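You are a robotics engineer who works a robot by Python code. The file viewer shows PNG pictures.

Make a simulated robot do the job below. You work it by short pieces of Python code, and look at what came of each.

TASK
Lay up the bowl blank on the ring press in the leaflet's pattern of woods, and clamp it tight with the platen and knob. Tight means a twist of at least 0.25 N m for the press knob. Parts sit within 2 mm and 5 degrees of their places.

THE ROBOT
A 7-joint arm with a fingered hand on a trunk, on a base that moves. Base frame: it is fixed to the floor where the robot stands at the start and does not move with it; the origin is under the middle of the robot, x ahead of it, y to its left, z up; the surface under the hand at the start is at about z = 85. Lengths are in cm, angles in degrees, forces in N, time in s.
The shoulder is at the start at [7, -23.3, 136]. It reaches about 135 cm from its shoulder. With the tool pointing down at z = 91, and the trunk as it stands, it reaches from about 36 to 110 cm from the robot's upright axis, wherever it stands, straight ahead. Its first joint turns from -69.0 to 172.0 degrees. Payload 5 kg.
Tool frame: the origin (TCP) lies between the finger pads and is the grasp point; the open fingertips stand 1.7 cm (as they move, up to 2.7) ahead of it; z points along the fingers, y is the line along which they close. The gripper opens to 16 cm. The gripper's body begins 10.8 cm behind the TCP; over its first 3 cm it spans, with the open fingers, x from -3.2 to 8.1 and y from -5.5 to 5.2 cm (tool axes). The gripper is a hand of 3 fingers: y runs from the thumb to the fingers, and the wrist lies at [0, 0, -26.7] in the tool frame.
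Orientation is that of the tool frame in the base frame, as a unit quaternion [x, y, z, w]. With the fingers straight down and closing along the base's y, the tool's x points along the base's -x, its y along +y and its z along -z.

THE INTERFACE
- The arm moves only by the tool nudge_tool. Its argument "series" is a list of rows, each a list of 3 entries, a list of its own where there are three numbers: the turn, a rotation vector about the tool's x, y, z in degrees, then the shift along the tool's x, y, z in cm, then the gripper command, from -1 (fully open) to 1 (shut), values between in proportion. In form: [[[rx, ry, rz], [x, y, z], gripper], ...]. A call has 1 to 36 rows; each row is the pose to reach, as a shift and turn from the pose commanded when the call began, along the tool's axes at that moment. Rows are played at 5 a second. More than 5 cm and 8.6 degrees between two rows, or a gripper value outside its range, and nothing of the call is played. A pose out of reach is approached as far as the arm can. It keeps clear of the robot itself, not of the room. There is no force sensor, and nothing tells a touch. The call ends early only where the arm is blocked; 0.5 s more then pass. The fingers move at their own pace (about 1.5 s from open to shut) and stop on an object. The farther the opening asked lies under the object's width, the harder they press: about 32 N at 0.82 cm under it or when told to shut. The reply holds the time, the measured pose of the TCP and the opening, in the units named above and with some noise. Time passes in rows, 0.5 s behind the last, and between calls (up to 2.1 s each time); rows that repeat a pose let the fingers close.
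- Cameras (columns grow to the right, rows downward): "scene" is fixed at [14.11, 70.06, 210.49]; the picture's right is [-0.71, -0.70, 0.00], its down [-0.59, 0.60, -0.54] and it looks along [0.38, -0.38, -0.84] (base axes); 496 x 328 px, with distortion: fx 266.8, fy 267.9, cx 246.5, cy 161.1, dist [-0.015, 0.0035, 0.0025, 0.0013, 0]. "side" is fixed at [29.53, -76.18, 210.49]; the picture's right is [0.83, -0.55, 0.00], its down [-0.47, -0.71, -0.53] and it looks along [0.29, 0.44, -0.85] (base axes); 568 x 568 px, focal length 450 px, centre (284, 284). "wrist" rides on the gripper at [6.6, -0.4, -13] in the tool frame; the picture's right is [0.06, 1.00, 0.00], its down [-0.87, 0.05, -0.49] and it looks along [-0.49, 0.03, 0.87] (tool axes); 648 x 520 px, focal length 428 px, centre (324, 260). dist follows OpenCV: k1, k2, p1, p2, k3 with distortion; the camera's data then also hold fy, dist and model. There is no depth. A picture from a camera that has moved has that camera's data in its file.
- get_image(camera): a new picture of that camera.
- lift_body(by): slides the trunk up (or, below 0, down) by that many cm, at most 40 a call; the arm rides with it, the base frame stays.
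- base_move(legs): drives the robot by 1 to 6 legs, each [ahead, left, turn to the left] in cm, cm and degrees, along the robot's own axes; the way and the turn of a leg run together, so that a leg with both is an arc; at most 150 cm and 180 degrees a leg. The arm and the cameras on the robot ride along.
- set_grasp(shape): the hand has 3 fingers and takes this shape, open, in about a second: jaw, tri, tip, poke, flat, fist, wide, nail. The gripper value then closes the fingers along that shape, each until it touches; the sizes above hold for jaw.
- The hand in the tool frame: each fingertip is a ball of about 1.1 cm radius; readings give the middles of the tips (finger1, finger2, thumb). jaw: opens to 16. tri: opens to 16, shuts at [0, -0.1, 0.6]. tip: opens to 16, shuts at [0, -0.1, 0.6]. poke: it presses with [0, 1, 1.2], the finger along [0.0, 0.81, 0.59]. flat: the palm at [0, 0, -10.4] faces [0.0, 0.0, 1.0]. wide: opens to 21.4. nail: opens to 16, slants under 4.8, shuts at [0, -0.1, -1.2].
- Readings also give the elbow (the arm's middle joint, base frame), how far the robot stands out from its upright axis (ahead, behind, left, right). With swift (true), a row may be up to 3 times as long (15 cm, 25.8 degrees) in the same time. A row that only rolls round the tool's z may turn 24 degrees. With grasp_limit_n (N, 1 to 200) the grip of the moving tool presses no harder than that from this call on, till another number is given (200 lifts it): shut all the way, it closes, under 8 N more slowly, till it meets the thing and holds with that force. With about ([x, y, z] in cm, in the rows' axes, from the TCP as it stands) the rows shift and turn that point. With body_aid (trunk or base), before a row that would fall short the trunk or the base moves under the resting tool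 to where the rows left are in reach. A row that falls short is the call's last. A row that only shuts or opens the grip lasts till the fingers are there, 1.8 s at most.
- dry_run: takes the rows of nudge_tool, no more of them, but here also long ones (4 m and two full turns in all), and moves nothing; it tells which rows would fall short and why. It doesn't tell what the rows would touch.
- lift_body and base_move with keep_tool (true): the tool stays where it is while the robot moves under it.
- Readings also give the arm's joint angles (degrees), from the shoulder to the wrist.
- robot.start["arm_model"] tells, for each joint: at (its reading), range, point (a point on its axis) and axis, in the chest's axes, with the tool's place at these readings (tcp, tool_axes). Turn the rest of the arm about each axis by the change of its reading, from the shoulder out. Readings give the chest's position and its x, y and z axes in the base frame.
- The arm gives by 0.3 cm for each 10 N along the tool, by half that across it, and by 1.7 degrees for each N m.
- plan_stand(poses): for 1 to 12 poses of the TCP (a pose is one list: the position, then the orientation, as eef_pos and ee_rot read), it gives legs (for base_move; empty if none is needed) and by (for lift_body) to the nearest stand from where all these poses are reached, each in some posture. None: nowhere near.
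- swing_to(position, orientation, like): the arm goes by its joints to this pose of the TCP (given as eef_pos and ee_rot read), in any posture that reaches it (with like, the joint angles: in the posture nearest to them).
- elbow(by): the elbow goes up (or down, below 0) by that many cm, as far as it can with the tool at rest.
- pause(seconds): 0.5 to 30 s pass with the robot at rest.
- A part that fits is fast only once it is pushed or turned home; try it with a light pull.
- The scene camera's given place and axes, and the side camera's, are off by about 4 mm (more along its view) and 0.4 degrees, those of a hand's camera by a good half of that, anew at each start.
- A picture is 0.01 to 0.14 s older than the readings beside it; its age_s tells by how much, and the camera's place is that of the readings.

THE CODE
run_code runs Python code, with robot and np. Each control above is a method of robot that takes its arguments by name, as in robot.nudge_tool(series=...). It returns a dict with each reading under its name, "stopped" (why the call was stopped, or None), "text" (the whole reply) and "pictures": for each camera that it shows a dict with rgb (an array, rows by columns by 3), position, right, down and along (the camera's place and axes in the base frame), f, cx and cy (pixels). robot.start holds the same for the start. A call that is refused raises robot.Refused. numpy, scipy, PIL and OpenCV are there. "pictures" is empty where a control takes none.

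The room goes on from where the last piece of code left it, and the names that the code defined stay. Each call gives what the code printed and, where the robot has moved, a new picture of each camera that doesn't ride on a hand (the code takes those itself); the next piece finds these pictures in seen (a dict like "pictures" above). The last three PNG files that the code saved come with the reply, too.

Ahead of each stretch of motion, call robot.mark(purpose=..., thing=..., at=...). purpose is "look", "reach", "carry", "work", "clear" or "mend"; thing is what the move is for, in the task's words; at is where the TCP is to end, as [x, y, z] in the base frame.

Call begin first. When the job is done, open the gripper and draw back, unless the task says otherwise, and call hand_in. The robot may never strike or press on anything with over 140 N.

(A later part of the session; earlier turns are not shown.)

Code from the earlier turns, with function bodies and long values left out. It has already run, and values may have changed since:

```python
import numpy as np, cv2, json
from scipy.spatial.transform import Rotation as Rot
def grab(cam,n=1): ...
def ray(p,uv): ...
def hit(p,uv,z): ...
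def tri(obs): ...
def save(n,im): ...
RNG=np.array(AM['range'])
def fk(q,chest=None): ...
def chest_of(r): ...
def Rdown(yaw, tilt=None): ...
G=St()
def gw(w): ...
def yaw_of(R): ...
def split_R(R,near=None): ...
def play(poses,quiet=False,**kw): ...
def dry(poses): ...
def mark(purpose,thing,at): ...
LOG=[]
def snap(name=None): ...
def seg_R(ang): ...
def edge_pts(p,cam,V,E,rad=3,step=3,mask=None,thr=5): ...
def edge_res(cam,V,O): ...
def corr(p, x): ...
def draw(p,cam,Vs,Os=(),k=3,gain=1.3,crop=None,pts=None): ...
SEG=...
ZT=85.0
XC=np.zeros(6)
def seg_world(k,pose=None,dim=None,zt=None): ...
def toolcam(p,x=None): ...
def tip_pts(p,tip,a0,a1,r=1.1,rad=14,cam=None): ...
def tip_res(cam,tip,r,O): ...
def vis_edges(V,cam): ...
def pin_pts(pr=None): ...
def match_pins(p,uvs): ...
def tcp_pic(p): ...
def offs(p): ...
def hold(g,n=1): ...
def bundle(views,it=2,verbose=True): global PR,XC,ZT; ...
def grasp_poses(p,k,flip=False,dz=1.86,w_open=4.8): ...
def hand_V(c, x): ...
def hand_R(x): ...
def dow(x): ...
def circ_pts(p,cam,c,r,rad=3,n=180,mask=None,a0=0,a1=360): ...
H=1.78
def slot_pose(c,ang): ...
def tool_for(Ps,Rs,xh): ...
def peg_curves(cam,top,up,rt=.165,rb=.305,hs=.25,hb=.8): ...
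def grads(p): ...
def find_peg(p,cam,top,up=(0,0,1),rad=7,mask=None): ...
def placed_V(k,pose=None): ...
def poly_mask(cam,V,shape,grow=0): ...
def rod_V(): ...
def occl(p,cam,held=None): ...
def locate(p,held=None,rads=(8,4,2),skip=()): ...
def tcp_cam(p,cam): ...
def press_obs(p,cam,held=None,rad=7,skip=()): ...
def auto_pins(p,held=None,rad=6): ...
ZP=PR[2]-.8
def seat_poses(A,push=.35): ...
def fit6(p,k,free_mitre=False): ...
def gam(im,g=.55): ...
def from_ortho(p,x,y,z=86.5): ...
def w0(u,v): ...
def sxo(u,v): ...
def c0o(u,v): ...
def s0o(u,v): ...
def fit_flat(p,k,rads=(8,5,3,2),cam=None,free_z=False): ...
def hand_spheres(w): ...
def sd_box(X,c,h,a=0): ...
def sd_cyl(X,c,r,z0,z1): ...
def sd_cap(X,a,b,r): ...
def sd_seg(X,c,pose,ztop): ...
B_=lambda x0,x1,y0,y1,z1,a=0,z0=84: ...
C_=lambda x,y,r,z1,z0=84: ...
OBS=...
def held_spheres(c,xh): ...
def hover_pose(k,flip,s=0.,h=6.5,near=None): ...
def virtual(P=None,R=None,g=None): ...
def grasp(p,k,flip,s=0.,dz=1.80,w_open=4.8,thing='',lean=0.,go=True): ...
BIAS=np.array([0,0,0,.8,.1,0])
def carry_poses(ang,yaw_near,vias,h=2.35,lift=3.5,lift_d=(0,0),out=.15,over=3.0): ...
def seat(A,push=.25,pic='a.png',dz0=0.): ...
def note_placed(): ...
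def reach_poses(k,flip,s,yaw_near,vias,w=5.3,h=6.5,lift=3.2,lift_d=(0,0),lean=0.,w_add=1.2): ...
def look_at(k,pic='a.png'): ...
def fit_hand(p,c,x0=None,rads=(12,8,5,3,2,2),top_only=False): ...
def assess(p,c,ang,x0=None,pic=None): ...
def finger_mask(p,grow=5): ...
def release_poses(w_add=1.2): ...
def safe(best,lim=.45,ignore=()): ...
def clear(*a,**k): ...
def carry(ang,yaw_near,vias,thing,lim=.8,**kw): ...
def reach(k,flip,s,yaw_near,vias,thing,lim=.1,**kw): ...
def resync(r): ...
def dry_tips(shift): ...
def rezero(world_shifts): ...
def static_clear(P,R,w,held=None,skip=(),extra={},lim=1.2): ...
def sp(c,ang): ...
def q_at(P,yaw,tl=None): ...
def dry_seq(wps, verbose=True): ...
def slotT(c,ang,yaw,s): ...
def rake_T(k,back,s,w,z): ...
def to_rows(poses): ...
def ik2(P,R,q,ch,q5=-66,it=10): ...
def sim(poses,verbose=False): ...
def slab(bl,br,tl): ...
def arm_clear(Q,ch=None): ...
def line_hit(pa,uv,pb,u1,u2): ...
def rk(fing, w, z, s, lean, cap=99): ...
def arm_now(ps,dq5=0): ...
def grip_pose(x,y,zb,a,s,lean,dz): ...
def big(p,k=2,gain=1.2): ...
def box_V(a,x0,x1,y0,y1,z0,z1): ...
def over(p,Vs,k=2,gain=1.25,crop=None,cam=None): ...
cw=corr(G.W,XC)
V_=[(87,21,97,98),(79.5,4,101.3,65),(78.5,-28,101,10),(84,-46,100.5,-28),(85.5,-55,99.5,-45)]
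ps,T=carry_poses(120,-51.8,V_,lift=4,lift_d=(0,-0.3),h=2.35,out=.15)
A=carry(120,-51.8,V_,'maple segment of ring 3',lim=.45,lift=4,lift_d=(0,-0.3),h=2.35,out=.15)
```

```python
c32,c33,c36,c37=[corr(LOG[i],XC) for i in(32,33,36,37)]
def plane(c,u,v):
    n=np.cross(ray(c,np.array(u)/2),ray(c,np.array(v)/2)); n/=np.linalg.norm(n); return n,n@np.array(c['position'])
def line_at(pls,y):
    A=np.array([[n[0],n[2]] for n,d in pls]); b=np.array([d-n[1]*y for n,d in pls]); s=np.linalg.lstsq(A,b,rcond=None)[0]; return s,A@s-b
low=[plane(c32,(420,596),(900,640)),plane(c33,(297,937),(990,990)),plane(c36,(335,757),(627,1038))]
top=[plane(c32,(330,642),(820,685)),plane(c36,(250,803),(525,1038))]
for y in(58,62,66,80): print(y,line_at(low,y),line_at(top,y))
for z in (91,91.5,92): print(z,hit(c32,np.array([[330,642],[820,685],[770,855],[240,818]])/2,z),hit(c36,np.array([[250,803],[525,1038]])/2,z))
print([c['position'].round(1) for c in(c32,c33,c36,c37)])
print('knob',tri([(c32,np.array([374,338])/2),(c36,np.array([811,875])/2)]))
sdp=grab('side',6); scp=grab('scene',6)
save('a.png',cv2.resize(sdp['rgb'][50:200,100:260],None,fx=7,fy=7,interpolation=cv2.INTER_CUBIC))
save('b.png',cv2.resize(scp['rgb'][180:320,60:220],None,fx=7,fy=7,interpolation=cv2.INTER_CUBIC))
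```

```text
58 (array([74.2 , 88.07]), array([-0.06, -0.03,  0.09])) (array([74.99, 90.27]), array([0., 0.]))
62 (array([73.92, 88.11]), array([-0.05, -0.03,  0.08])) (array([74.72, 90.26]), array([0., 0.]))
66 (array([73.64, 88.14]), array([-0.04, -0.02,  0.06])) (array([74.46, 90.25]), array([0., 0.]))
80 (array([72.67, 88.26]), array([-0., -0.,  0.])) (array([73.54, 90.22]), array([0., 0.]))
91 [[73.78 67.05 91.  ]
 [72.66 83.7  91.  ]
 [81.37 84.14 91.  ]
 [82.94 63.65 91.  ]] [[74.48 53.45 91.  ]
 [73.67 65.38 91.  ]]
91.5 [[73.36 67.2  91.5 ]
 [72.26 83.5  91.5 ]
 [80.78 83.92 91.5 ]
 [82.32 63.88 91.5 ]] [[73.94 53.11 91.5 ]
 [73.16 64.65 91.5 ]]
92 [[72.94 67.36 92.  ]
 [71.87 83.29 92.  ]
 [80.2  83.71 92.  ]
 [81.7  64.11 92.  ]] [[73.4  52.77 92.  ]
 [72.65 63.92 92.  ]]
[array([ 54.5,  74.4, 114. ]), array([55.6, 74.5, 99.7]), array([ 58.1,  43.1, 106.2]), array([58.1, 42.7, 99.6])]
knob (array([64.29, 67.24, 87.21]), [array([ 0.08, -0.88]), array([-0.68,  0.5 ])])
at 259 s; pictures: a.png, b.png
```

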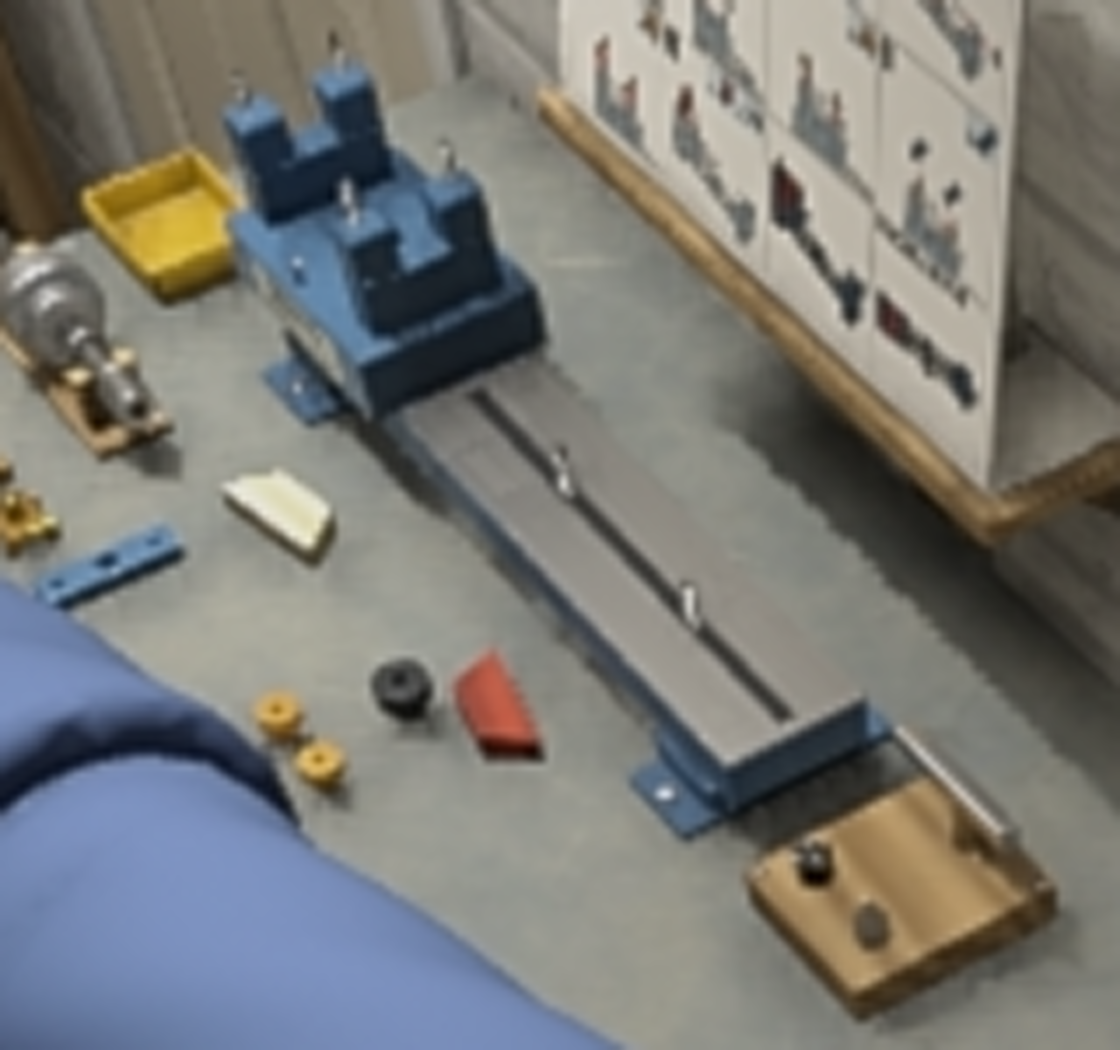

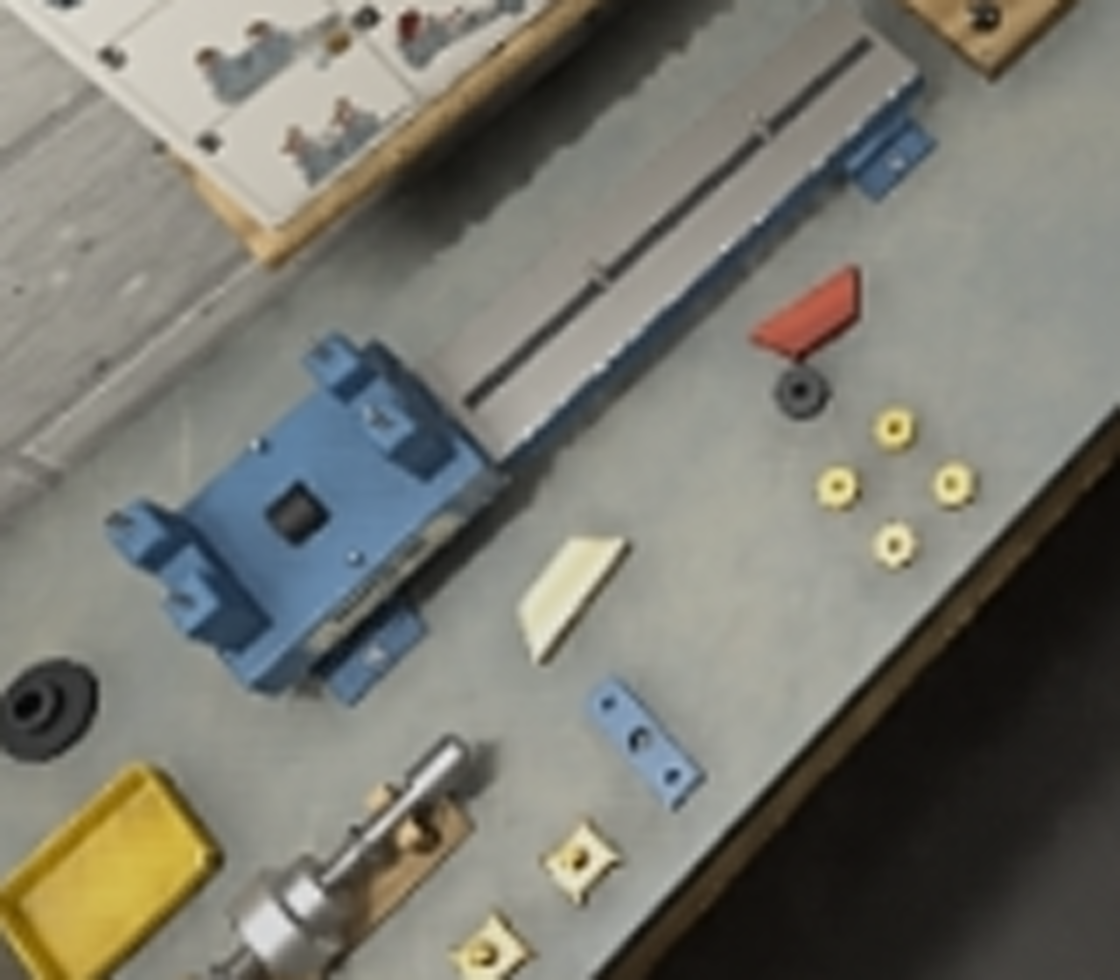

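```python
def hit_plane(c,uv,P0,n):
    d=ray(c,np.array(uv,float)/2); o=np.array(c['position']); return o+d*((np.array(P0)-o)@n)/(d@n)
P0=hit(c32,np.array([820,685])/2,91.1); n_=np.array([-.068,.998,0]); print(P0)
for uv in((835,653),(858,733),(785,972),(815,972)): print(uv,hit_plane(c32,uv,P0,n_))
print('bluebar',[hit(c32,np.array(uv)/2,z).round(2) for uv,z in(((979,260),ZT),((990,266),86.1),((1060,273),86.1),((1063,0),86.1))])
print('bluebar33',hit(c33,np.array([1245,385])/2,ZT))
print('nuts',tri([(c32,np.array([280,101])/2),(c36,np.array([967,743])/2)]),tri([(c32,np.array([456,124])/2),(c33,np.array([238,137])/2),(c36,np.array([1021,840])/2)]))
print(hit(c32,np.array([[280,101],[236,101],[456,124],[412,124],[374,338],[323,338]])/2,87.1))
print('spindle',hit(c32,np.array([1258,398])/2,89.5),hit(c32,np.array([1258,398])/2,91))
for i in range(38,47): print(i,LOG[i]['name'],LOG[i]['cmd'][0].round(1),np.round(split_R(LOG[i]['cmd'][1])[0]),split_R(LOG[i]['cmd'][1])[1].round(1),LOG[i]['read']['gripper_width'])
save('a.png',np.vstack([np.hstack([big(LOG[i],1) for i in (40,41)]),np.hstack([big(LOG[i],1) for i in (42,43)])]))
```

```text
[72.58 83.66 91.1 ]
(835, 653) [70.72 83.53 91.69]
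(858, 733) [70.81 83.54 95.3 ]
(785, 972) [82.1  84.31 95.38]
(815, 972) [78.73 84.08 97.54]
bluebar [array([58.9 , 86.32, 85.04]), array([58.86, 86.3 , 86.1 ]), array([58.67, 88.59, 86.1 ]), array([51.58, 85.59, 86.1 ])]
bluebar33 [59.   86.12 85.04]
nuts (array([57.92, 64.32, 86.79]), [array([-0.06, -0.78]), array([-0.59,  0.3 ])]) (array([57.67, 69.25, 86.9 ]), [array([-1.44,  0.04]), array([ 2.51, -4.93]), array([-1.49,  1.14])])
[[57.92 64.44 87.1 ]
 [58.14 63.22 87.1 ]
 [57.63 69.37 87.1 ]
 [57.86 68.13 87.1 ]
 [64.39 67.21 87.1 ]
 [64.68 65.6  87.1 ]]
spindle [60.62 94.32 89.5 ] [60.25 93.1  91.  ]
38 Mr2 over slot [ 74.2 -63.   93.6] -141.0 [-0.4  0.7  0. ] 2.84
39 Mr2 seated [ 74.2 -63.1  91.3] -140.0 [-0.2  0.5  0. ] 2.87
40 Mw2 hover [89.6 16.2 93. ] 12.0 [0. 0. 0.] 15.99
41 Mw2 hover [88.4 17.3 86.9] 12.0 [0. 0. 0.] 5.96
42 Mw2 hover [88.4 17.3 86.9] 12.0 [0. 0. 0.] 5.96
43 Mw2 grasp [88.7 17.4 86.8] 17.0 [0. 0. 0.] 3.19
44 Mw2 over slot [ 86.1 -57.5  93.5] -22.0 [-0.3  0.5  0. ] 3.16
45 Mw2 seated [ 86.  -57.6  91.3] -22.0 [-0.3  0.3  0. ] 3.17
46 Mm1 hover [ 98.2 -70.7  93.4] -33.0 [0. 0. 0.] 5.24
at 259 s; pictures: a.png
```

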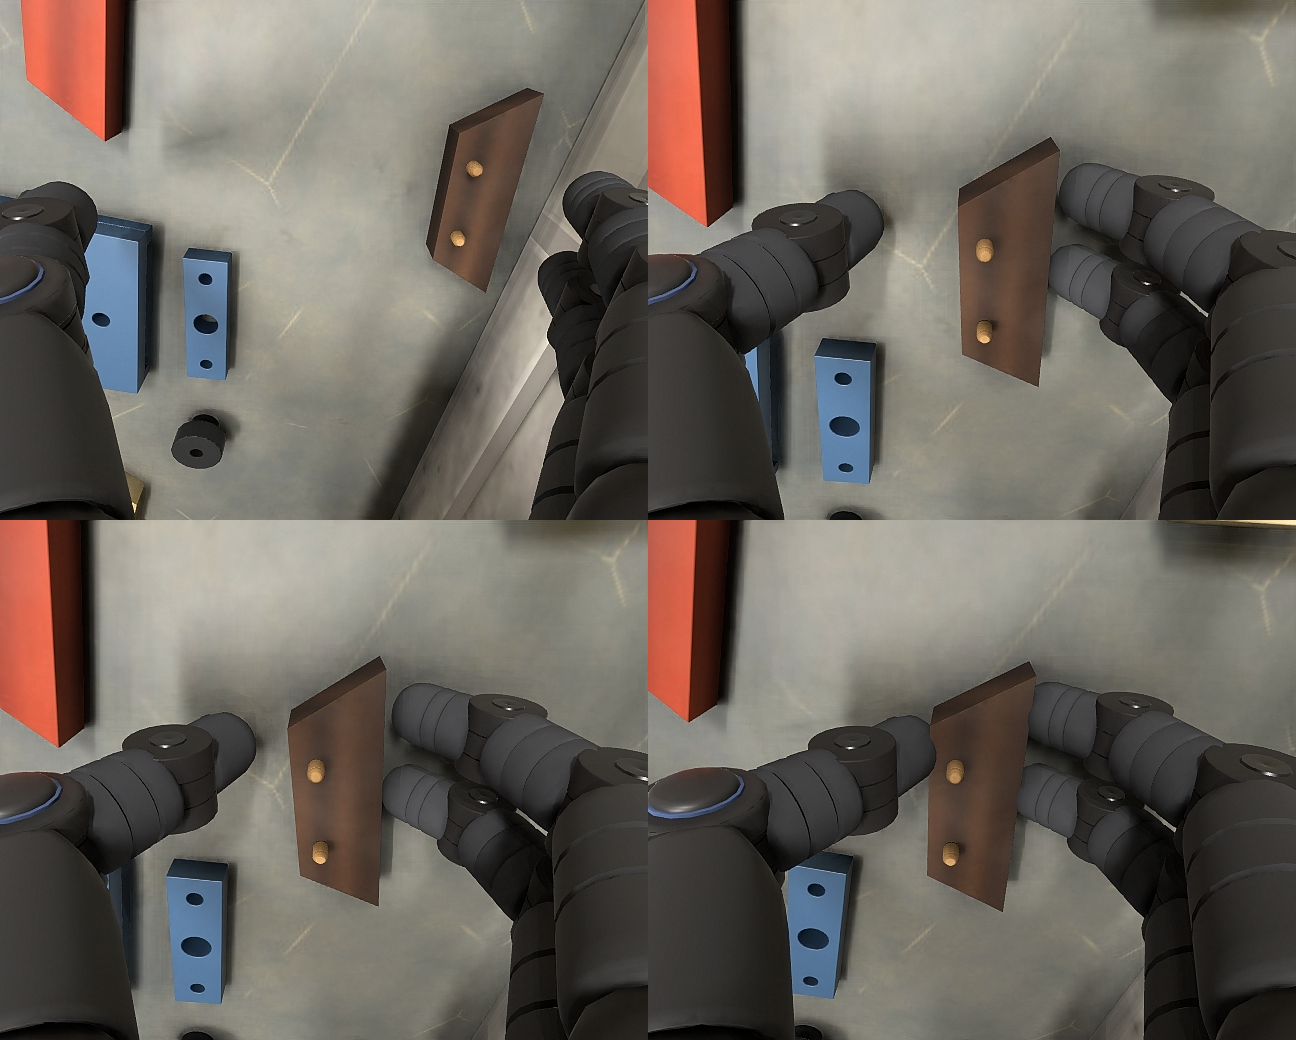

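```python
def box_obs(c,h,a): return lambda X:sd_box(X,np.array(c),np.array(h),a)
ux=np.array([np.cos(np.radians(3.9)),np.sin(np.radians(3.9)),0]); uy=np.array([-ux[1],ux[0],0])
OBS['bed']=box_obs(np.array([73.95,62,89.6])+4.45*ux+13*uy,(4.45,28,1.55),3.9)
OBS['head']=box_obs(np.array([70.72,83.53,93.3])+6*ux+9*uy,(6,9,2.1),3.9)
OBS['head2']=box_obs(np.array([72.3,84.0,99.5])+4.5*ux+8.5*uy,(4.5,8.5,5),3.9)
OBS['bedfoot']=lambda X:np.minimum(sd_box(X,np.array([74,51.7,85]),np.array([2.3,3.3,1.2]),3.9),sd_box(X,np.array([76,51.7,86.5]),np.array([2.3,3.3,2.3]),3.9))
OBS['headfoot']=box_obs((71.3,96.5,85),(2.6,3.5,1.2),3.9)
OBS['bluebar']=box_obs((54.4,87.05,85),(4.45,1.2,1.15),5.5)
def cyl_obs(x,y,r,z1): return lambda X:(lambda d:np.linalg.norm(np.maximum(d,0),axis=1)+np.minimum(d.max(1),0))(np.c_[np.hypot(X[:,0]-x,X[:,1]-y)-r,X[:,2]-z1])
OBS['bknob']=cyl_obs(64.35,67.22,1.62,87.25)
_n=[cyl_obs(57.92,64.35,1.27,87.1),cyl_obs(57.65,69.3,1.27,87.1),box_obs((52.7,66.5,85),(1.6,4,2.1),3.9)]
OBS['nuts']=lambda X:np.min([f(X) for f in _n],axis=0)
def hand_spheres(w):
    yt=w/2+.93; yh=w/2+1.02; S=[]
    def chain(pts,x):
        for (a,ra),(b,rb) in zip(pts[:-1],pts[1:]):
            for t in np.linspace(0,1,6)[:-1]: S.append([x,a[0]+(b[0]-a[0])*t,a[1]+(b[1]-a[1])*t,ra+(rb-ra)*t])
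    def f(w_,tab): return np.polyval(np.polyfit([2.75,5.55,16],tab,2),w_)
    for x in(1.5,-1.5): chain([((yt,.57),1.08),((f(w,[4.2,5.4,9.0]),f(w,[-1.33,-1.4,-2.1])),1.2),((f(w,[5.7,6.35,7.6]),f(w,[-5.15,-5.3,-6.0])),1.3),((3.8,-11),1.4)],x)
    chain([((-yh,.42),1.18),((-f(w,[3.45,4.9,9.2]),f(w,[-2.0,-2.1,-2.3])),1.32),((-f(w,[5.8,6.7,7.8]),f(w,[-5.35,-5.6,-6.2])),1.48),((-4.1,-11),1.5)],0)
    for x in(-1.8,0,2.0):
        for y in np.linspace(-4,3.7,7):
            for z in(-11.9,-13.5,-15.2): S.append([x,y,z,1.5])
    for x in(4,5.3,6.6):
        for y in(-1.6,.8):
            for z in(-13.2,-15): S.append([x,y,z,1.6])
    for z in(-18,-21,-24): S.append([0,0,z,3.8])
    S.append([0,0,-26.7,4.5]); S.append([0,0,-31,4.8]); S.append([0,0,-35.5,6])
    return np.array(S)
for w in(3,6,8,10,12,14,16): print(w,hand_spheres(w)[[5,10,35,40],1:3].round(2).tolist())
V_=[(85,-55,100.6,-45),(80,-30,101,-28),(79.5,0,101.3,-8),(78.6,15,98,-1)]
rel,ps,T=reach_poses('Sr2',False,1.85,0.6,V_,w=4.9,w_add=1.0,lift=5,lift_d=(0.3,0.2),lean=-5)
print(T,[(p[0].round(1).tolist(),round(yaw_of(p[1]))) for p in ps]); print(G.best); arm_now(ps)
x,y,a=SEG['Sr2']; P,R=grip_pose(x,y,ZT,a,1.85,-5,1.88); print(static_clear(P,R,4.6,lim=4))
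dry(rel+ps+[(P,R,.4)])
```

```text
3 [[4.31, -1.33], [5.76, -5.16], [-3.58, -2.01], [-5.89, -5.37]]
6 [[5.58, -1.42], [6.44, -5.33], [-5.12, -2.11], [-6.82, -5.64]]
8 [[6.37, -1.5], [6.81, -5.44], [-6.07, -2.17], [-7.28, -5.79]]
10 [[7.1, -1.61], [7.11, -5.57], [-6.95, -2.22], [-7.6, -5.92]]
12 [[7.79, -1.75], [7.34, -5.71], [-7.76, -2.26], [-7.8, -6.03]]
14 [[8.42, -1.91], [7.5, -5.85], [-8.51, -2.28], [-7.87, -6.13]]
16 [[9.0, -2.1], [7.6, -6.0], [-9.2, -2.3], [-7.8, -6.2]]
 clearance {'rod': (0.23, 0, 'hand39'), 'Mw2': (0.53, 0, 'hand0'), 'Mm1': (0.79, 0, 'hand15'), 'Sm2': (0.25, 0, 'hand0')}
sim rows 22 min [  63.   61. -119.   73.  -81.  -16.  139.] max [ 89. 116. -84. 125. -65.   6. 172.] end [  80.   61. -108.  117.  -74.  -16.  172.] err 6.67 elbow [ 84. -15. 145.]
 arm {'wall': 13.3, 'leaflet': 8.7, 'leaflet2': 14.4}
[77.93 21.45 93.42] [([83.7, -60.2, 94.5], -49), ([83.8, -60.1, 96.8], -49), ([84.3, -59.4, 99.2], -49), ([85.0, -55.7, 100.5], -46), ([84.6, -50.9, 100.7], -42), ([83.6, -46.2, 100.8], -39), ([82.3, -41.6, 100.9], -36), ([81.0, -37.0, 100.9], -33), ([80.2, -32.3, 101.0], -30), ([79.9, -27.5, 101.0], -26), ([79.8, -22.7, 101.1], -23), ([79.8, -17.9, 101.2], -20), ([79.7, -13.1, 101.2], -16), ([79.7, -8.3, 101.3], -13), ([79.6, -3.5, 101.3], -10), ([79.5, 1.3, 101.3], -7), ([79.2, 6.0, 100.7], -5), ([78.9, 10.7, 99.5], -3), ([78.6, 15.2, 97.9], -1), ([78.2, 18.7, 95.8], 0), ([78.0, 20.7, 94.1], 0), ([77.9, 21.4, 93.4], 1)]
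{'rod': (0.23, 0, 'hand39'), 'Mw2': (0.53, 0, 'hand0'), 'Mm1': (0.79, 0, 'hand15'), 'Sm2': (0.25, 0, 'hand0')}
 as is: end [ 62.  62. -83. 116. -84. -20. 172.] arm {'wall': 14.9, 'leaflet': 9.0, 'leaflet2': 14.1}
{'restbase': (2.16, 34), 'Sr2': (0.5, 30)}
25 would fall short: row 19, 20, 21, 22, 23, 24, 25 (row 19: joint 5, 7 at its end (1 is at the shoulder); short by 5.0 cm and 2.0 degrees; another posture of the arm reaches the last pose; with body_aid the robot looks for a place from which the rows are in reach)
fingertips at the last pose, as now bent (base frame): [[80.3, 22.8, 86.3], [80.3, 19.9, 86.5], [75.5, 21.3, 86.6]]
at 259 s; pictures: scene, side
```

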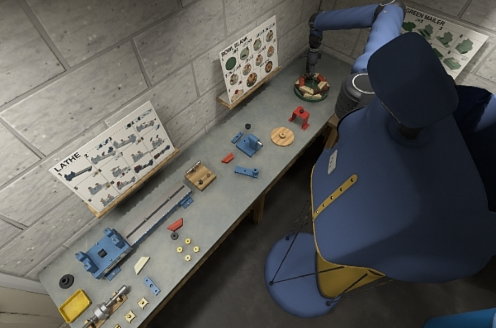

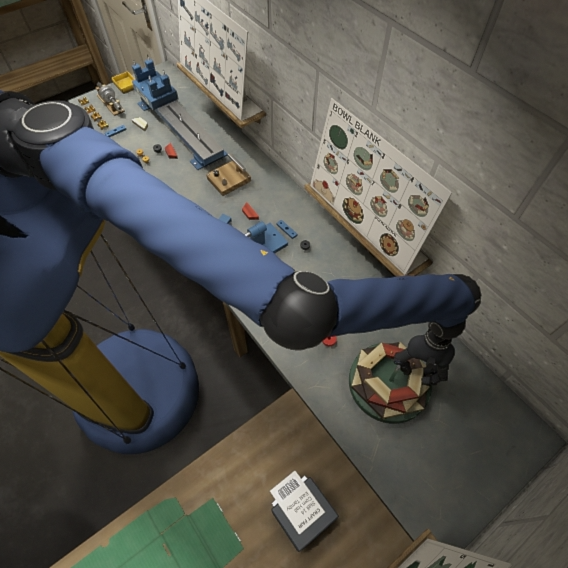

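```python
print(RNG)
def manifold(P,R,q0,ch=None):
    ch=ch or chest_of(G.r); out=[]
    for sg in(1,-1):
        q=np.array(q0,float)
        for st_ in range(14):
            for k in range(25):
                p,Rr,pts,axs=fk(q,ch); e=np.r_[P-p,30*Rot.from_matrix(R@Rr.T).as_rotvec()]; J=np.vstack([np.cross(axs,p-pts).T,30*axs.T])
                dq=np.degrees(J.T@np.linalg.solve(J@J.T+np.eye(6)*.1,e)); q=q+dq*min(1,8/max(np.abs(dq).max(),1e-9))
                if np.linalg.norm(e)<.01: break
            out.append((sg*st_,q.copy(),pts[3].copy())); nv=np.linalg.svd(J)[2][-1]; nv*=np.sign(nv[0])*sg; q=q+nv*12
    return sorted(out,key=lambda o:o[0])
x,y,a=SEG['Sr2']
for s,th in((1.85,-5),(-1.85,5),(-1.5,8)):
    P,R=grip_pose(x,y,ZT,a,s,th,1.88); print(s)
    for i,q,el in manifold(P,R,[80,61,-108,117,-74,-16,175])[::3]: print('  ',i,q.round(),el.round())
```

```text
[[ -66.  170.]
 [ -23.  147.]
 [-147.  147.]
 [   2.  144.]
 [ -84.   84.]
 [-115.  115.]
 [-172.  172.]]
1.85
   -13 [  15.   27.   -6.  104. -141.  -51.  184.] [ 60.  -6. 104.]
   -10 [  19.   42.  -23.  107. -117.  -42.  177.] [ 67. -14. 112.]
   -7 [ 31.  53. -47. 109. -98. -33. 176.] [ 74. -18. 122.]
   -4 [ 49.  59. -73. 111. -84. -26. 178.] [ 79. -17. 131.]
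   -1 [  68.   60. -100.  112.  -72.  -21.  180.] [ 83. -15. 139.]
   1 [  81.   57. -118.  112.  -64.  -17.  182.] [ 85. -12. 145.]
   4 [  97.   49. -143.  114.  -49.  -12.  187.] [ 86.  -4. 153.]
   7 [ 107.   34. -166.  115.  -29.   -7.  195.] [ 86.   9. 162.]
   10 [ 109.   15. -184.  115.   -6.   -5.  204.] [ 80.  24. 165.]
   13 [ 109.   22. -178.  115.  -14.   -5.  201.] [ 83.  19. 165.]
-1.85
   -13 [   5.   37.   -0.  111. -115.  -44.  162.] [ 58. -18. 107.]
   -10 [  9.  54. -20. 113. -93. -34. 161.] [ 66. -26. 118.]
   -7 [ 23.  65. -45. 115. -77. -28. 164.] [ 72. -27. 128.]
   -4 [ 43.  70. -72. 115. -67. -24. 166.] [ 76. -26. 136.]
   -1 [ 65.  70. -99. 116. -58. -21. 169.] [ 79. -24. 141.]
   1 [  79.   69. -117.  116.  -52.  -19.  171.] [ 81. -22. 145.]
   4 [  98.   61. -144.  117.  -40.  -16.  175.] [ 84. -16. 152.]
   7 [ 109.   47. -167.  118.  -22.  -13.  182.] [ 86.  -4. 160.]
   10 [ 110.   28. -186.  118.    1.  -11.  191.] [ 84.  12. 165.]
   13 [ 110.   35. -180.  118.   -7.  -11.  188.] [ 85.   7. 164.]
-1.5
   -13 [   3.   39.    1.  112. -109.  -42.  157.] [ 58. -20. 108.]
   -10 [  7.  56. -19. 114. -87. -32. 158.] [ 66. -28. 119.]
   -7 [ 22.  67. -45. 115. -72. -26. 161.] [ 72. -29. 129.]
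   -4 [ 42.  71. -72. 116. -62. -23. 164.] [ 76. -28. 136.]
   -1 [ 64.  72. -99. 116. -54. -20. 166.] [ 78. -25. 142.]
   1 [  78.   70. -117.  117.  -49.  -18.  168.] [ 80. -23. 145.]
   4 [  97.   64. -144.  117.  -37.  -16.  172.] [ 83. -18. 152.]
   7 [ 109.   49. -167.  118.  -19.  -13.  179.] [ 85.  -7. 160.]
   10 [ 110.   43. -174.  118.  -12.  -12.  182.] [ 86.  -1. 162.]
   13 [ 111.   37. -180.  118.   -5.  -12.  185.] [ 85.   4. 164.]
at 259 s; pictures: none, as the robot has not moved
```

```python
V_=[(85,-55,100.6,-45),(80,-30,101,-26),(79.5,0,101.3,-3),(78.6,12.5,98,0.6)]
rel,ps,T=reach_poses('Sr2',False,-1.42,0.6,V_,w=4.9,w_add=0.95,lift=5,lift_d=(0.3,0.25),lean=8.5)
print(T,[(p[0].round(1).tolist(),round(yaw_of(p[1]))) for p in ps]); print(G.best); arm_now(ps)
x,y,a=SEG['Sr2']; P,R=grip_pose(x,y,ZT,a,-1.42,8.5,1.97); print(static_clear(P,R,4.6,lim=4))
dry(rel+ps+[(P,R,.4)])
x,y,a=sp('S',180); P,R=grip_pose(x,y,ZP+2*H,a,-1.45,8.5,1.97); print([static_clear(P,R,w,lim=1) for w in(2.95,4.1)])
```

```text
clearance {'rod': (0.22, 0, 'hand39'), 'Mw2': (0.5, 0, 'hand0'), 'Mm1': (0.77, 0, 'hand15'), 'Sm2': (0.23, 0, 'hand0')}
sim rows 22 min [  67.   74. -119.   73.  -68.  -18.  139.] max [ 89. 117. -94. 126. -61.   6. 170.] end [ 67.  74. -94. 121. -61. -18. 170.] err 0.0 elbow [ 78. -27. 144.]
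 arm {'leaflet': 10.2}
[77.96 18.18 93.42] [([83.7, -60.2, 94.4], -49), ([83.8, -60.1, 96.7], -49), ([84.2, -59.5, 99.0], -49), ([84.9, -56.2, 100.4], -46), ([84.7, -51.6, 100.7], -42), ([83.8, -47.1, 100.8], -39), ([82.6, -42.6, 100.9], -35), ([81.3, -38.1, 100.9], -32), ([80.3, -33.5, 101.0], -29), ([80.0, -28.9, 101.0], -25), ([79.9, -24.2, 101.1], -21), ([79.8, -19.6, 101.1], -17), ([79.7, -14.9, 101.2], -13), ([79.7, -10.2, 101.2], -9), ([79.6, -5.6, 101.3], -6), ([79.5, -0.9, 101.3], -3), ([79.3, 3.7, 100.9], -2), ([79.0, 8.2, 99.7], 0), ([78.6, 12.5, 98.0], 1), ([78.3, 15.8, 95.8], 1), ([78.0, 17.5, 94.1], 1), ([78.0, 18.2, 93.4], 1)]
{'rod': (0.22, 0, 'hand39'), 'Mw2': (0.5, 0, 'hand0'), 'Mm1': (0.77, 0, 'hand15'), 'Sm2': (0.23, 0, 'hand0')}
 as is: end [  73.   74. -103.  121.  -59.  -17.  171.] arm {'leaflet': 10.2}
{'restbase': (2.6, 34), 'Sr2': (0.5, 30)}
25 every row is in reach
fingertips at the last pose, as now bent (base frame): [[80.4, 19.6, 86.7], [80.3, 16.6, 86.3], [75.5, 18.0, 86.7]]
[{'rod': (0.4, 39), 'Mw2': (0.1, 15), 'Mr1': (0.54, 0), 'Sm2': (0.09, 30)}, {'rod': (0.34, 38), 'Mw2': (0.14, 15), 'Mr1': (0.54, 0), 'Sm2': (0.38, 30)}]
at 259 s; pictures: scene, side
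```

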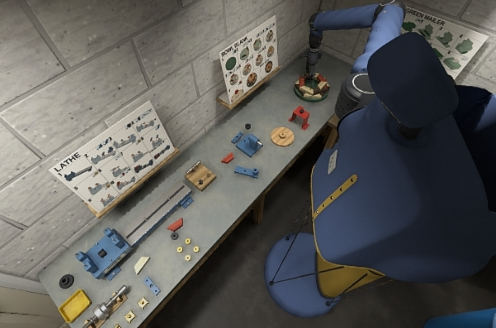

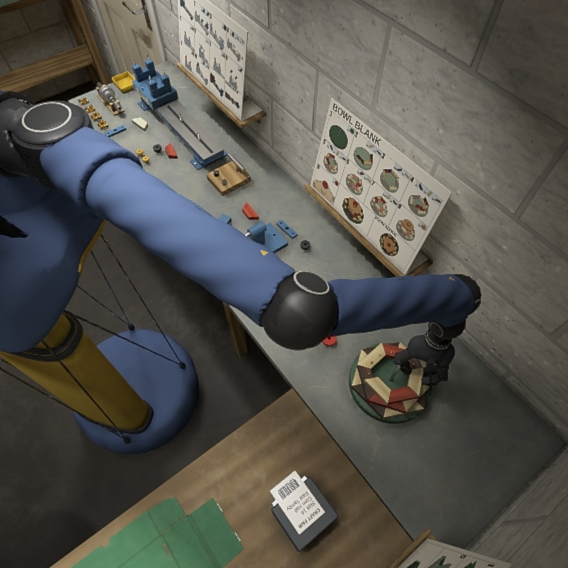

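```python
print(reach('Sr2',False,-1.42,0.6,V_,'red segment of ring 3',w=4.9,w_add=0.95,lift=5,lift_d=(0.3,0.25),lean=8.5))
```

```text
clearance {'rod': (0.22, 0, 'hand39'), 'Mw2': (0.5, 0, 'hand0'), 'Mm1': (0.77, 0, 'hand15'), 'Sm2': (0.23, 0, 'hand0')}
sim rows 22 min [  67.   74. -119.   73.  -68.  -18.  139.] max [ 89. 117. -94. 126. -61.   6. 170.] end [ 67.  74. -94. 121. -61. -18. 170.] err 0.0 elbow [ 78. -27. 144.]
 arm {'leaflet': 10.2}
t 265.4 pos [77.78, 18.18, 93.36] yaw/tilt [0.65 8.6  0.21 0.  ] w 4.62 q [81.5, 74.2, -112.2, 122.7, -56.1, -17.1, 171.5] stopped None
  err [-0.18 -0.   -0.06] tips [[1.52, 3.45, 0.65], [-1.44, 3.52, 0.59], [0.0, -3.6, 0.56]]
 found Sr2 [78.06 19.5   0.64] 112 0.16 was [77.95 19.5   0.6 ] offs (array([0.03, 0.2 , 0.04]), array([-0.09, -0.01, -0.06]))
(112, np.float64(0.1568159886988929))
at 265 s; pictures: scene, side, a.png
```

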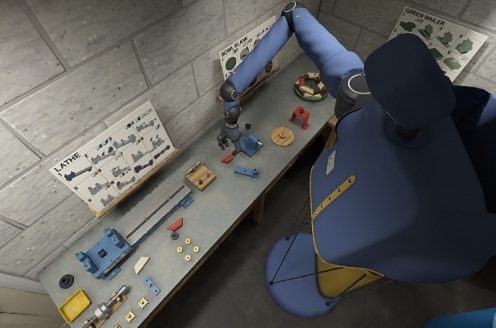

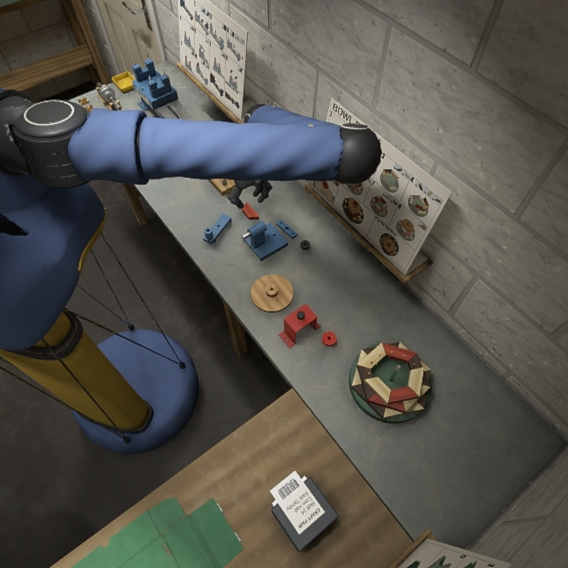

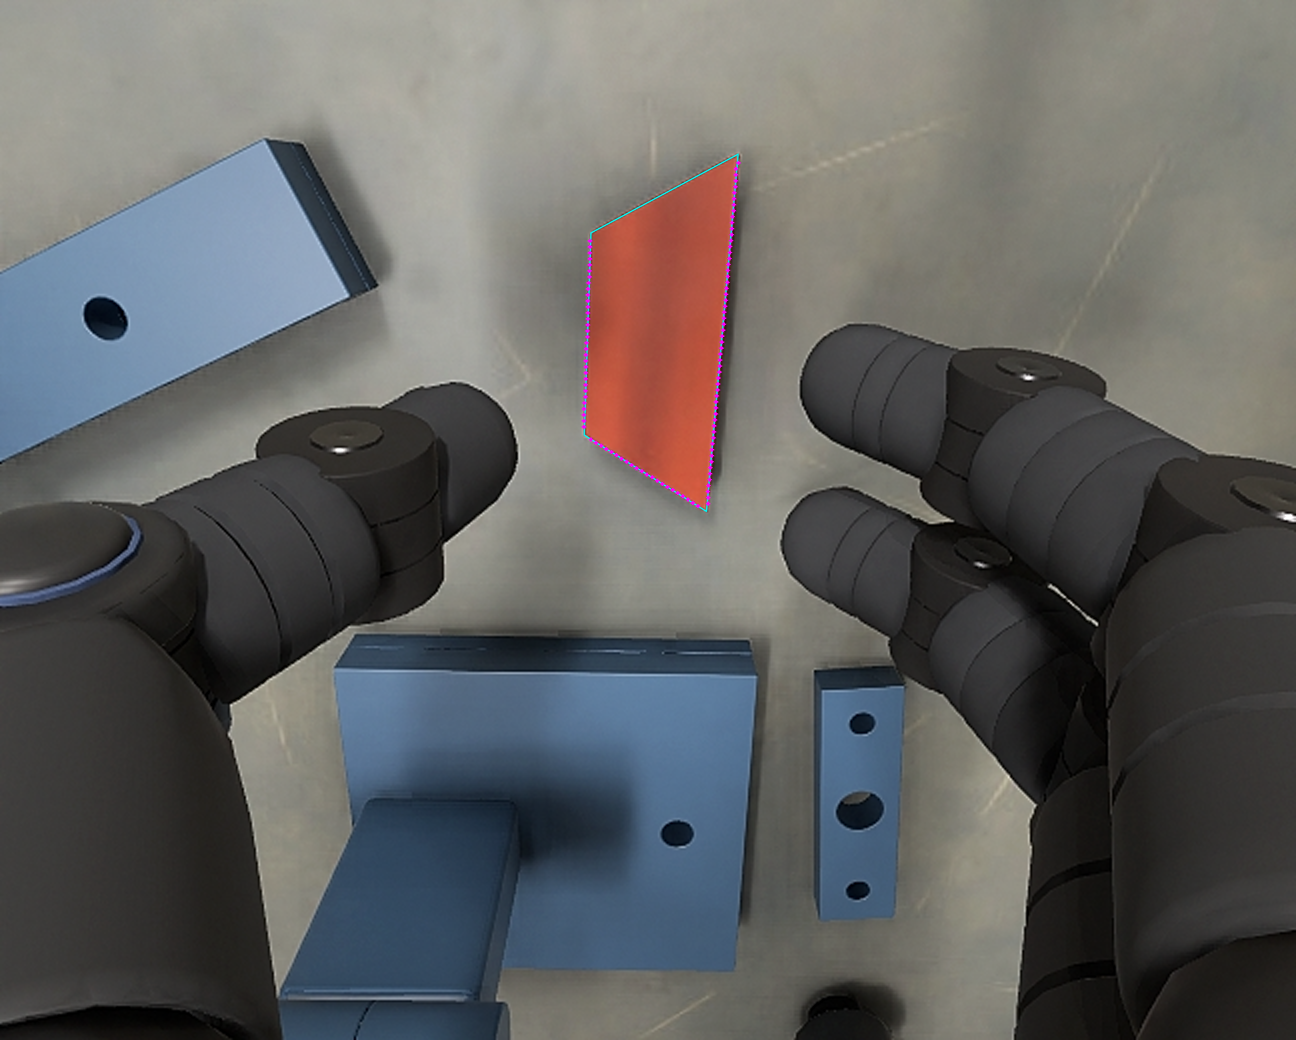

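```python
ps=grasp(G.W,'Sr2',False,-1.42,dz=1.96,w_open=4.6,lean=8.5,go=False)
assert safe(G.best,.4)
xh=grasp(G.W,'Sr2',False,-1.42,dz=1.96,w_open=4.6,lean=8.5,thing='red segment of ring 3')
V_=[(78.8,13,97.5,1),(79.8,3,101.3,2),(80,-30,101,5),(84.5,-49,100,7)]
ps,T=carry_poses(180,8.2,V_,lift=4,lift_d=(0,-0.3),h=2.35,out=.12)
print(T,[(p[0].round(1).tolist(),round(yaw_of(p[1]))) for p in ps]); print(G.best); arm_now(ps); dry(ps)
```

```text
clearance {'Sr2': (0.54, 4, 'hand30')}
 clearance {'Sr2': (0.54, 4, 'hand30')}
t 268.0 pos [78.07, 17.84, 87.11] yaw/tilt [ 0.73  8.43 -0.11  0.  ] w 2.67 q [77.1, 71.8, -115.2, 118.1, -48.8, -19.3, 167.5] stopped None
  err [-0.03  0.03  0.1 ] tips [[1.45, 2.48, 0.65], [-1.57, 2.62, 0.62], [0.04, -2.4, 0.38]]
 in hand [ 1.5   0.04  0.51  0.32 -8.38 -3.92] 202 0.1 [] expected [ 1.45 -0.06  0.39  0.   -8.5   0.  ]
 piece in world [78.13 19.41 86.84] tilt [ 0.31 -0.03  3.83]
 clearance {'rod': (0.6, 21, 'hand37'), 'Sm2': (0.82, 21, 'piece')}
sim rows 22 min [  66.   73. -117.   69.  -66.  -19.   82.] max [ 89. 120. -91. 126. -52.  20. 168.] end [  89.  115. -117.   69.  -65.   18.   82.] err 0.0 elbow [ 48. -51. 150.]
[ 84.53 -57.53  96.01] [([78.1, 17.8, 88.1], 1), ([78.1, 17.6, 90.4], 1), ([78.2, 16.7, 93.3], 1), ([78.7, 13.9, 96.8], 1), ([79.2, 10.0, 99.3], 1), ([79.7, 5.6, 101.0], 2), ([79.8, 0.8, 101.3], 2), ([79.9, -3.9, 101.3], 3), ([79.9, -8.6, 101.3], 3), ([79.9, -13.4, 101.2], 3), ([79.9, -18.1, 101.2], 4), ([79.9, -22.9, 101.1], 4), ([80.0, -27.6, 101.0], 5), ([80.2, -32.4, 100.9], 5), ([81.3, -37.0, 100.8], 6), ([82.8, -41.5, 100.5], 7), ([84.1, -46.0, 100.2], 7), ([84.6, -50.7, 99.9], 7), ([84.7, -55.0, 99.6], 5), ([84.8, -57.5, 98.9], 4), ([84.6, -57.5, 97.0], 4), ([84.5, -57.5, 96.0], 4)]
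{'rod': (0.6, 21, 'hand37'), 'Sm2': (0.82, 21, 'piece')}
 as is: end [  90.  115. -117.   69.  -66.   17.   81.] arm {'leaflet': 9.1}
22 every row is in reach
fingertips at the last pose, as now bent (base frame): [[86.8, -55.8, 95.5], [87.2, -58.8, 95.1], [82.1, -57.7, 95.6]]
at 268 s; pictures: scene, side, a.png
```

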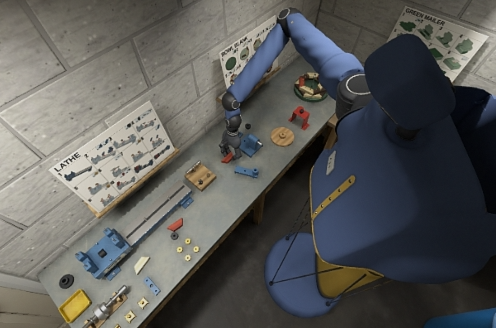

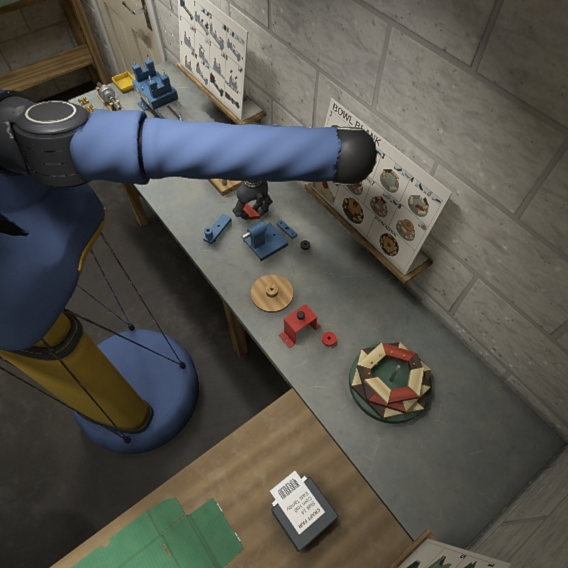

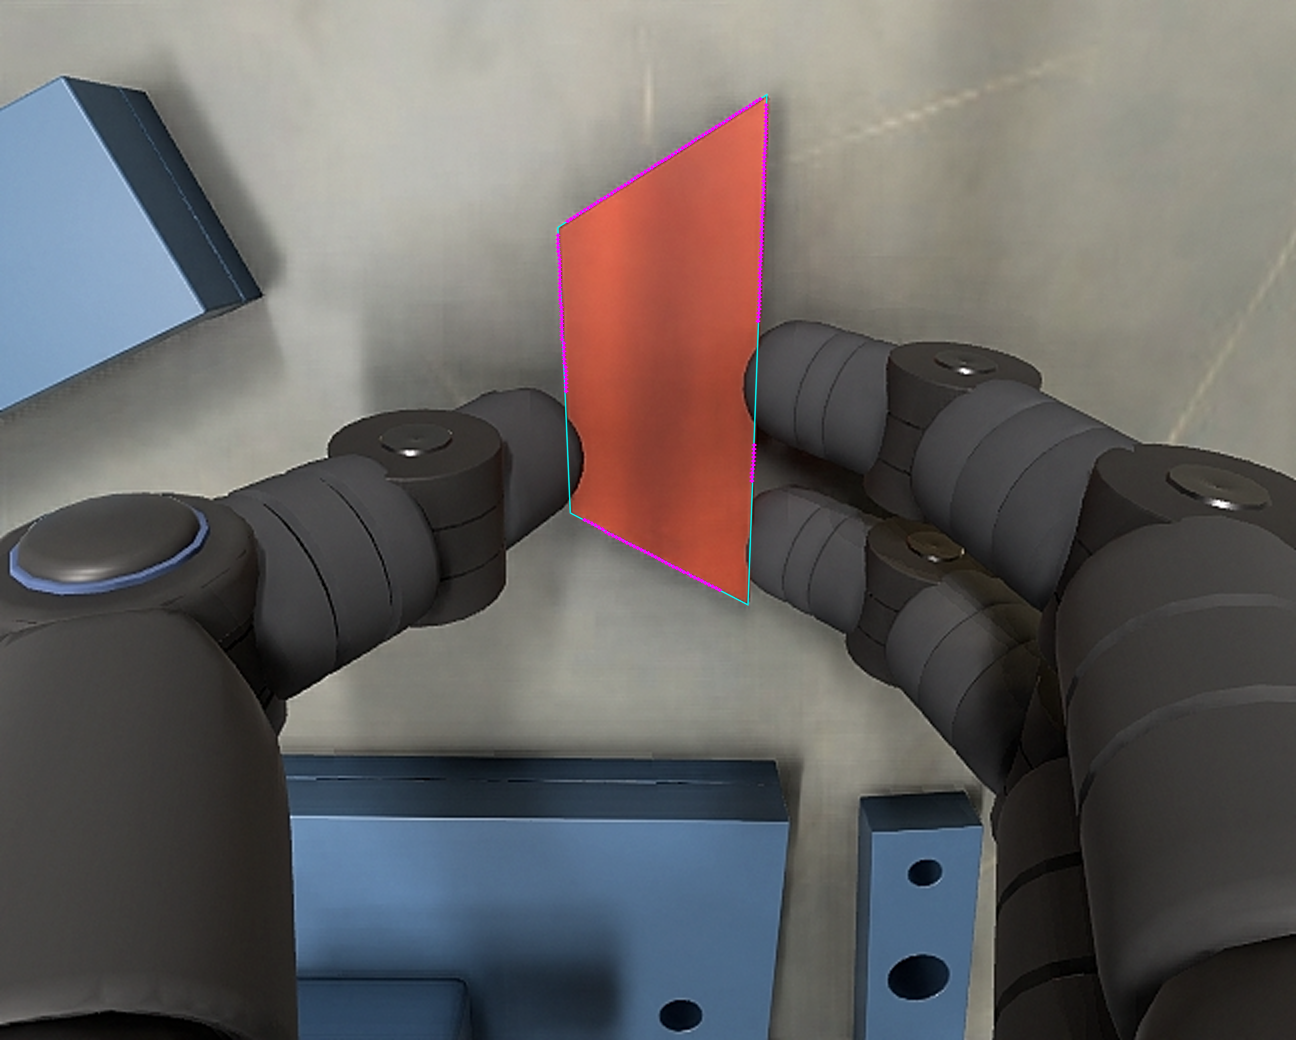

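```python
def seat_clear(c,ang,xh):
    Ps,a=slot_pose(c,ang); T,R=tool_for(Ps,seg_R(a),xh-BIAS); return [static_clear(T,R,w,lim=1) for w in(2.85,4.0)]
print(seat_clear('S',180,G.xh))
q2=snap('Sr2 grasp2'); print(fit_hand(q2,'S',G.xh,rads=(3,2,2))[0])
# the last three seats, by the same measure
print(seat_clear('S',300,np.array([1.88,.04,.23,1.0,-4.9,-2.25])))
print(seat_clear('S',300,np.array([1.9,.06,.23,.49,-4.78,-1.15])))
```

```text
[{'rod': (0.04, 39), 'Mw2': (0.17, 15), 'Mr1': (0.62, 0), 'Sm2': (0.25, 15)}, {'rod': (-0.01, 38), 'Mw2': (0.17, 15), 'Mr1': (0.62, 0), 'Sm2': (0.56, 15)}]
[ 1.5   0.04  0.51  0.32 -8.39 -3.92]
[{'rod': (0.24, 39), 'Mm2': (0.07, 15), 'Mw1': (0.42, 0)}, {'rod': (0.21, 39), 'Mm2': (0.12, 15), 'Mw1': (0.43, 0)}]
[{'rod': (0.36, 39), 'Mm2': (0.06, 15), 'Mw1': (0.39, 0)}, {'rod': (0.34, 39), 'Mm2': (0.11, 15), 'Mw1': (0.39, 0)}]
at 268 s; pictures: none, as the robot has not moved
```

```python
for s,th,yw,z in((1.75,7,-3,.33),(1.7,7,-3,.33),(1.7,8,-3.5,.38),(1.65,8,-3.5,.38),(1.8,7,-3,.33),(1.7,8,-2.5,.38)):
    xh_=np.array([s,.04,z,.5,-th,yw]); print(s,th,yw,seat_clear('S',180,xh_))
print(tcp_pic(q2)[0],G.P)
```

```text
1.75 7 -3 [{'rod': (0.23, 39), 'Mw2': (0.04, 15), 'Mr1': (0.46, 0), 'Sm2': (0.05, 30)}, {'rod': (0.19, 38), 'Mw2': (0.06, 15), 'Mr1': (0.47, 0), 'Sm2': (0.36, 30)}]
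1.7 7 -3 [{'rod': (0.18, 39), 'Mw2': (0.05, 15), 'Mr1': (0.46, 0), 'Sm2': (0.09, 30)}, {'rod': (0.14, 38), 'Mw2': (0.07, 15), 'Mr1': (0.46, 0), 'Sm2': (0.4, 30)}]
1.7 8 -3.5 [{'rod': (0.22, 39), 'Mw2': (0.04, 15), 'Mr1': (0.51, 0), 'Sm2': (0.11, 30)}, {'rod': (0.17, 38), 'Mw2': (0.05, 15), 'Mr1': (0.51, 0), 'Sm2': (0.43, 30)}]
1.65 8 -3.5 [{'rod': (0.17, 39), 'Mw2': (0.05, 15), 'Mr1': (0.5, 0), 'Sm2': (0.16, 30)}, {'rod': (0.12, 38), 'Mw2': (0.06, 15), 'Mr1': (0.5, 0), 'Sm2': (0.47, 30)}]
1.8 7 -3 [{'rod': (0.28, 39), 'Mw2': (0.04, 15), 'Mr1': (0.47, 0), 'Sm2': (0.01, 30)}, {'rod': (0.24, 38), 'Mw2': (0.06, 15), 'Mr1': (0.48, 0), 'Sm2': (0.32, 30)}]
1.7 8 -2.5 [{'rod': (0.32, 39), 'Mw2': (0.04, 15), 'Mr1': (0.5, 0), 'Sm2': (0.06, 30)}, {'rod': (0.27, 38), 'Mw2': (0.06, 15), 'Mr1': (0.5, 0), 'Sm2': (0.37, 30)}]
[78.1  17.85 87.13] [78.1  17.81 87.01]
at 268 s; pictures: none, as the robot has not moved
```

```python
y0,t0=split_R(G.R,G.yaw); R0=Rdown(y0); R=Rot.from_rotvec(np.radians(-0.9)*R0[:,1]).as_matrix()@G.R
T=G.P-0.24*R0[:,0]+[0,0,-.14]
mark('mend','red segment of ring 3',T)
play([(G.P,G.R,gw(3.9)),(T,R,gw(3.9)),(T,R,gw(3.9)),(T,R,gw(2.16))])
q=snap('Sr2 grasp'); xh,O,e,dw=fit_hand(q,'S',np.array([1.74,.04,.37,.4,-7.5,-3.5]),rads=(12,8,5,3,2,2)); print(xh,len(O),e); G.xh=xh
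P,Rt=tcp_pic(q); print(P,P+Rt@xh[:3]); print(seat_clear('S',180,xh))
save('a.png',draw(q,toolcam(q),[hand_V('S',xh)],[O],k=2,gain=1.2))
```

```text
t 270.5 pos [78.31, 17.67, 87.04] yaw/tilt [ 0.73  7.63 -0.44  0.  ] w 2.78 q [77.2, 71.5, -115.2, 118.1, -49.7, -19.7, 167.9] stopped None
  err [0.2  0.1  0.17] tips [[1.46, 2.34, 0.57], [-1.44, 2.76, 0.64], [0.02, -2.32, 0.41]]
[ 1.68  0.07  0.48  1.05 -7.73 -5.14] 206 0.1000027958485401
[78.27 17.66 87.07] [78.33 19.39 86.82]
[{'rod': (0.02, 39), 'Mw2': (0.17, 15), 'Mr1': (0.64, 0), 'Sm2': (0.0, 15)}, {'rod': (-0.03, 38), 'Mw2': (0.18, 15), 'Mr1': (0.65, 0), 'Sm2': (0.32, 15)}]
at 271 s; pictures: scene, side, a.png
```

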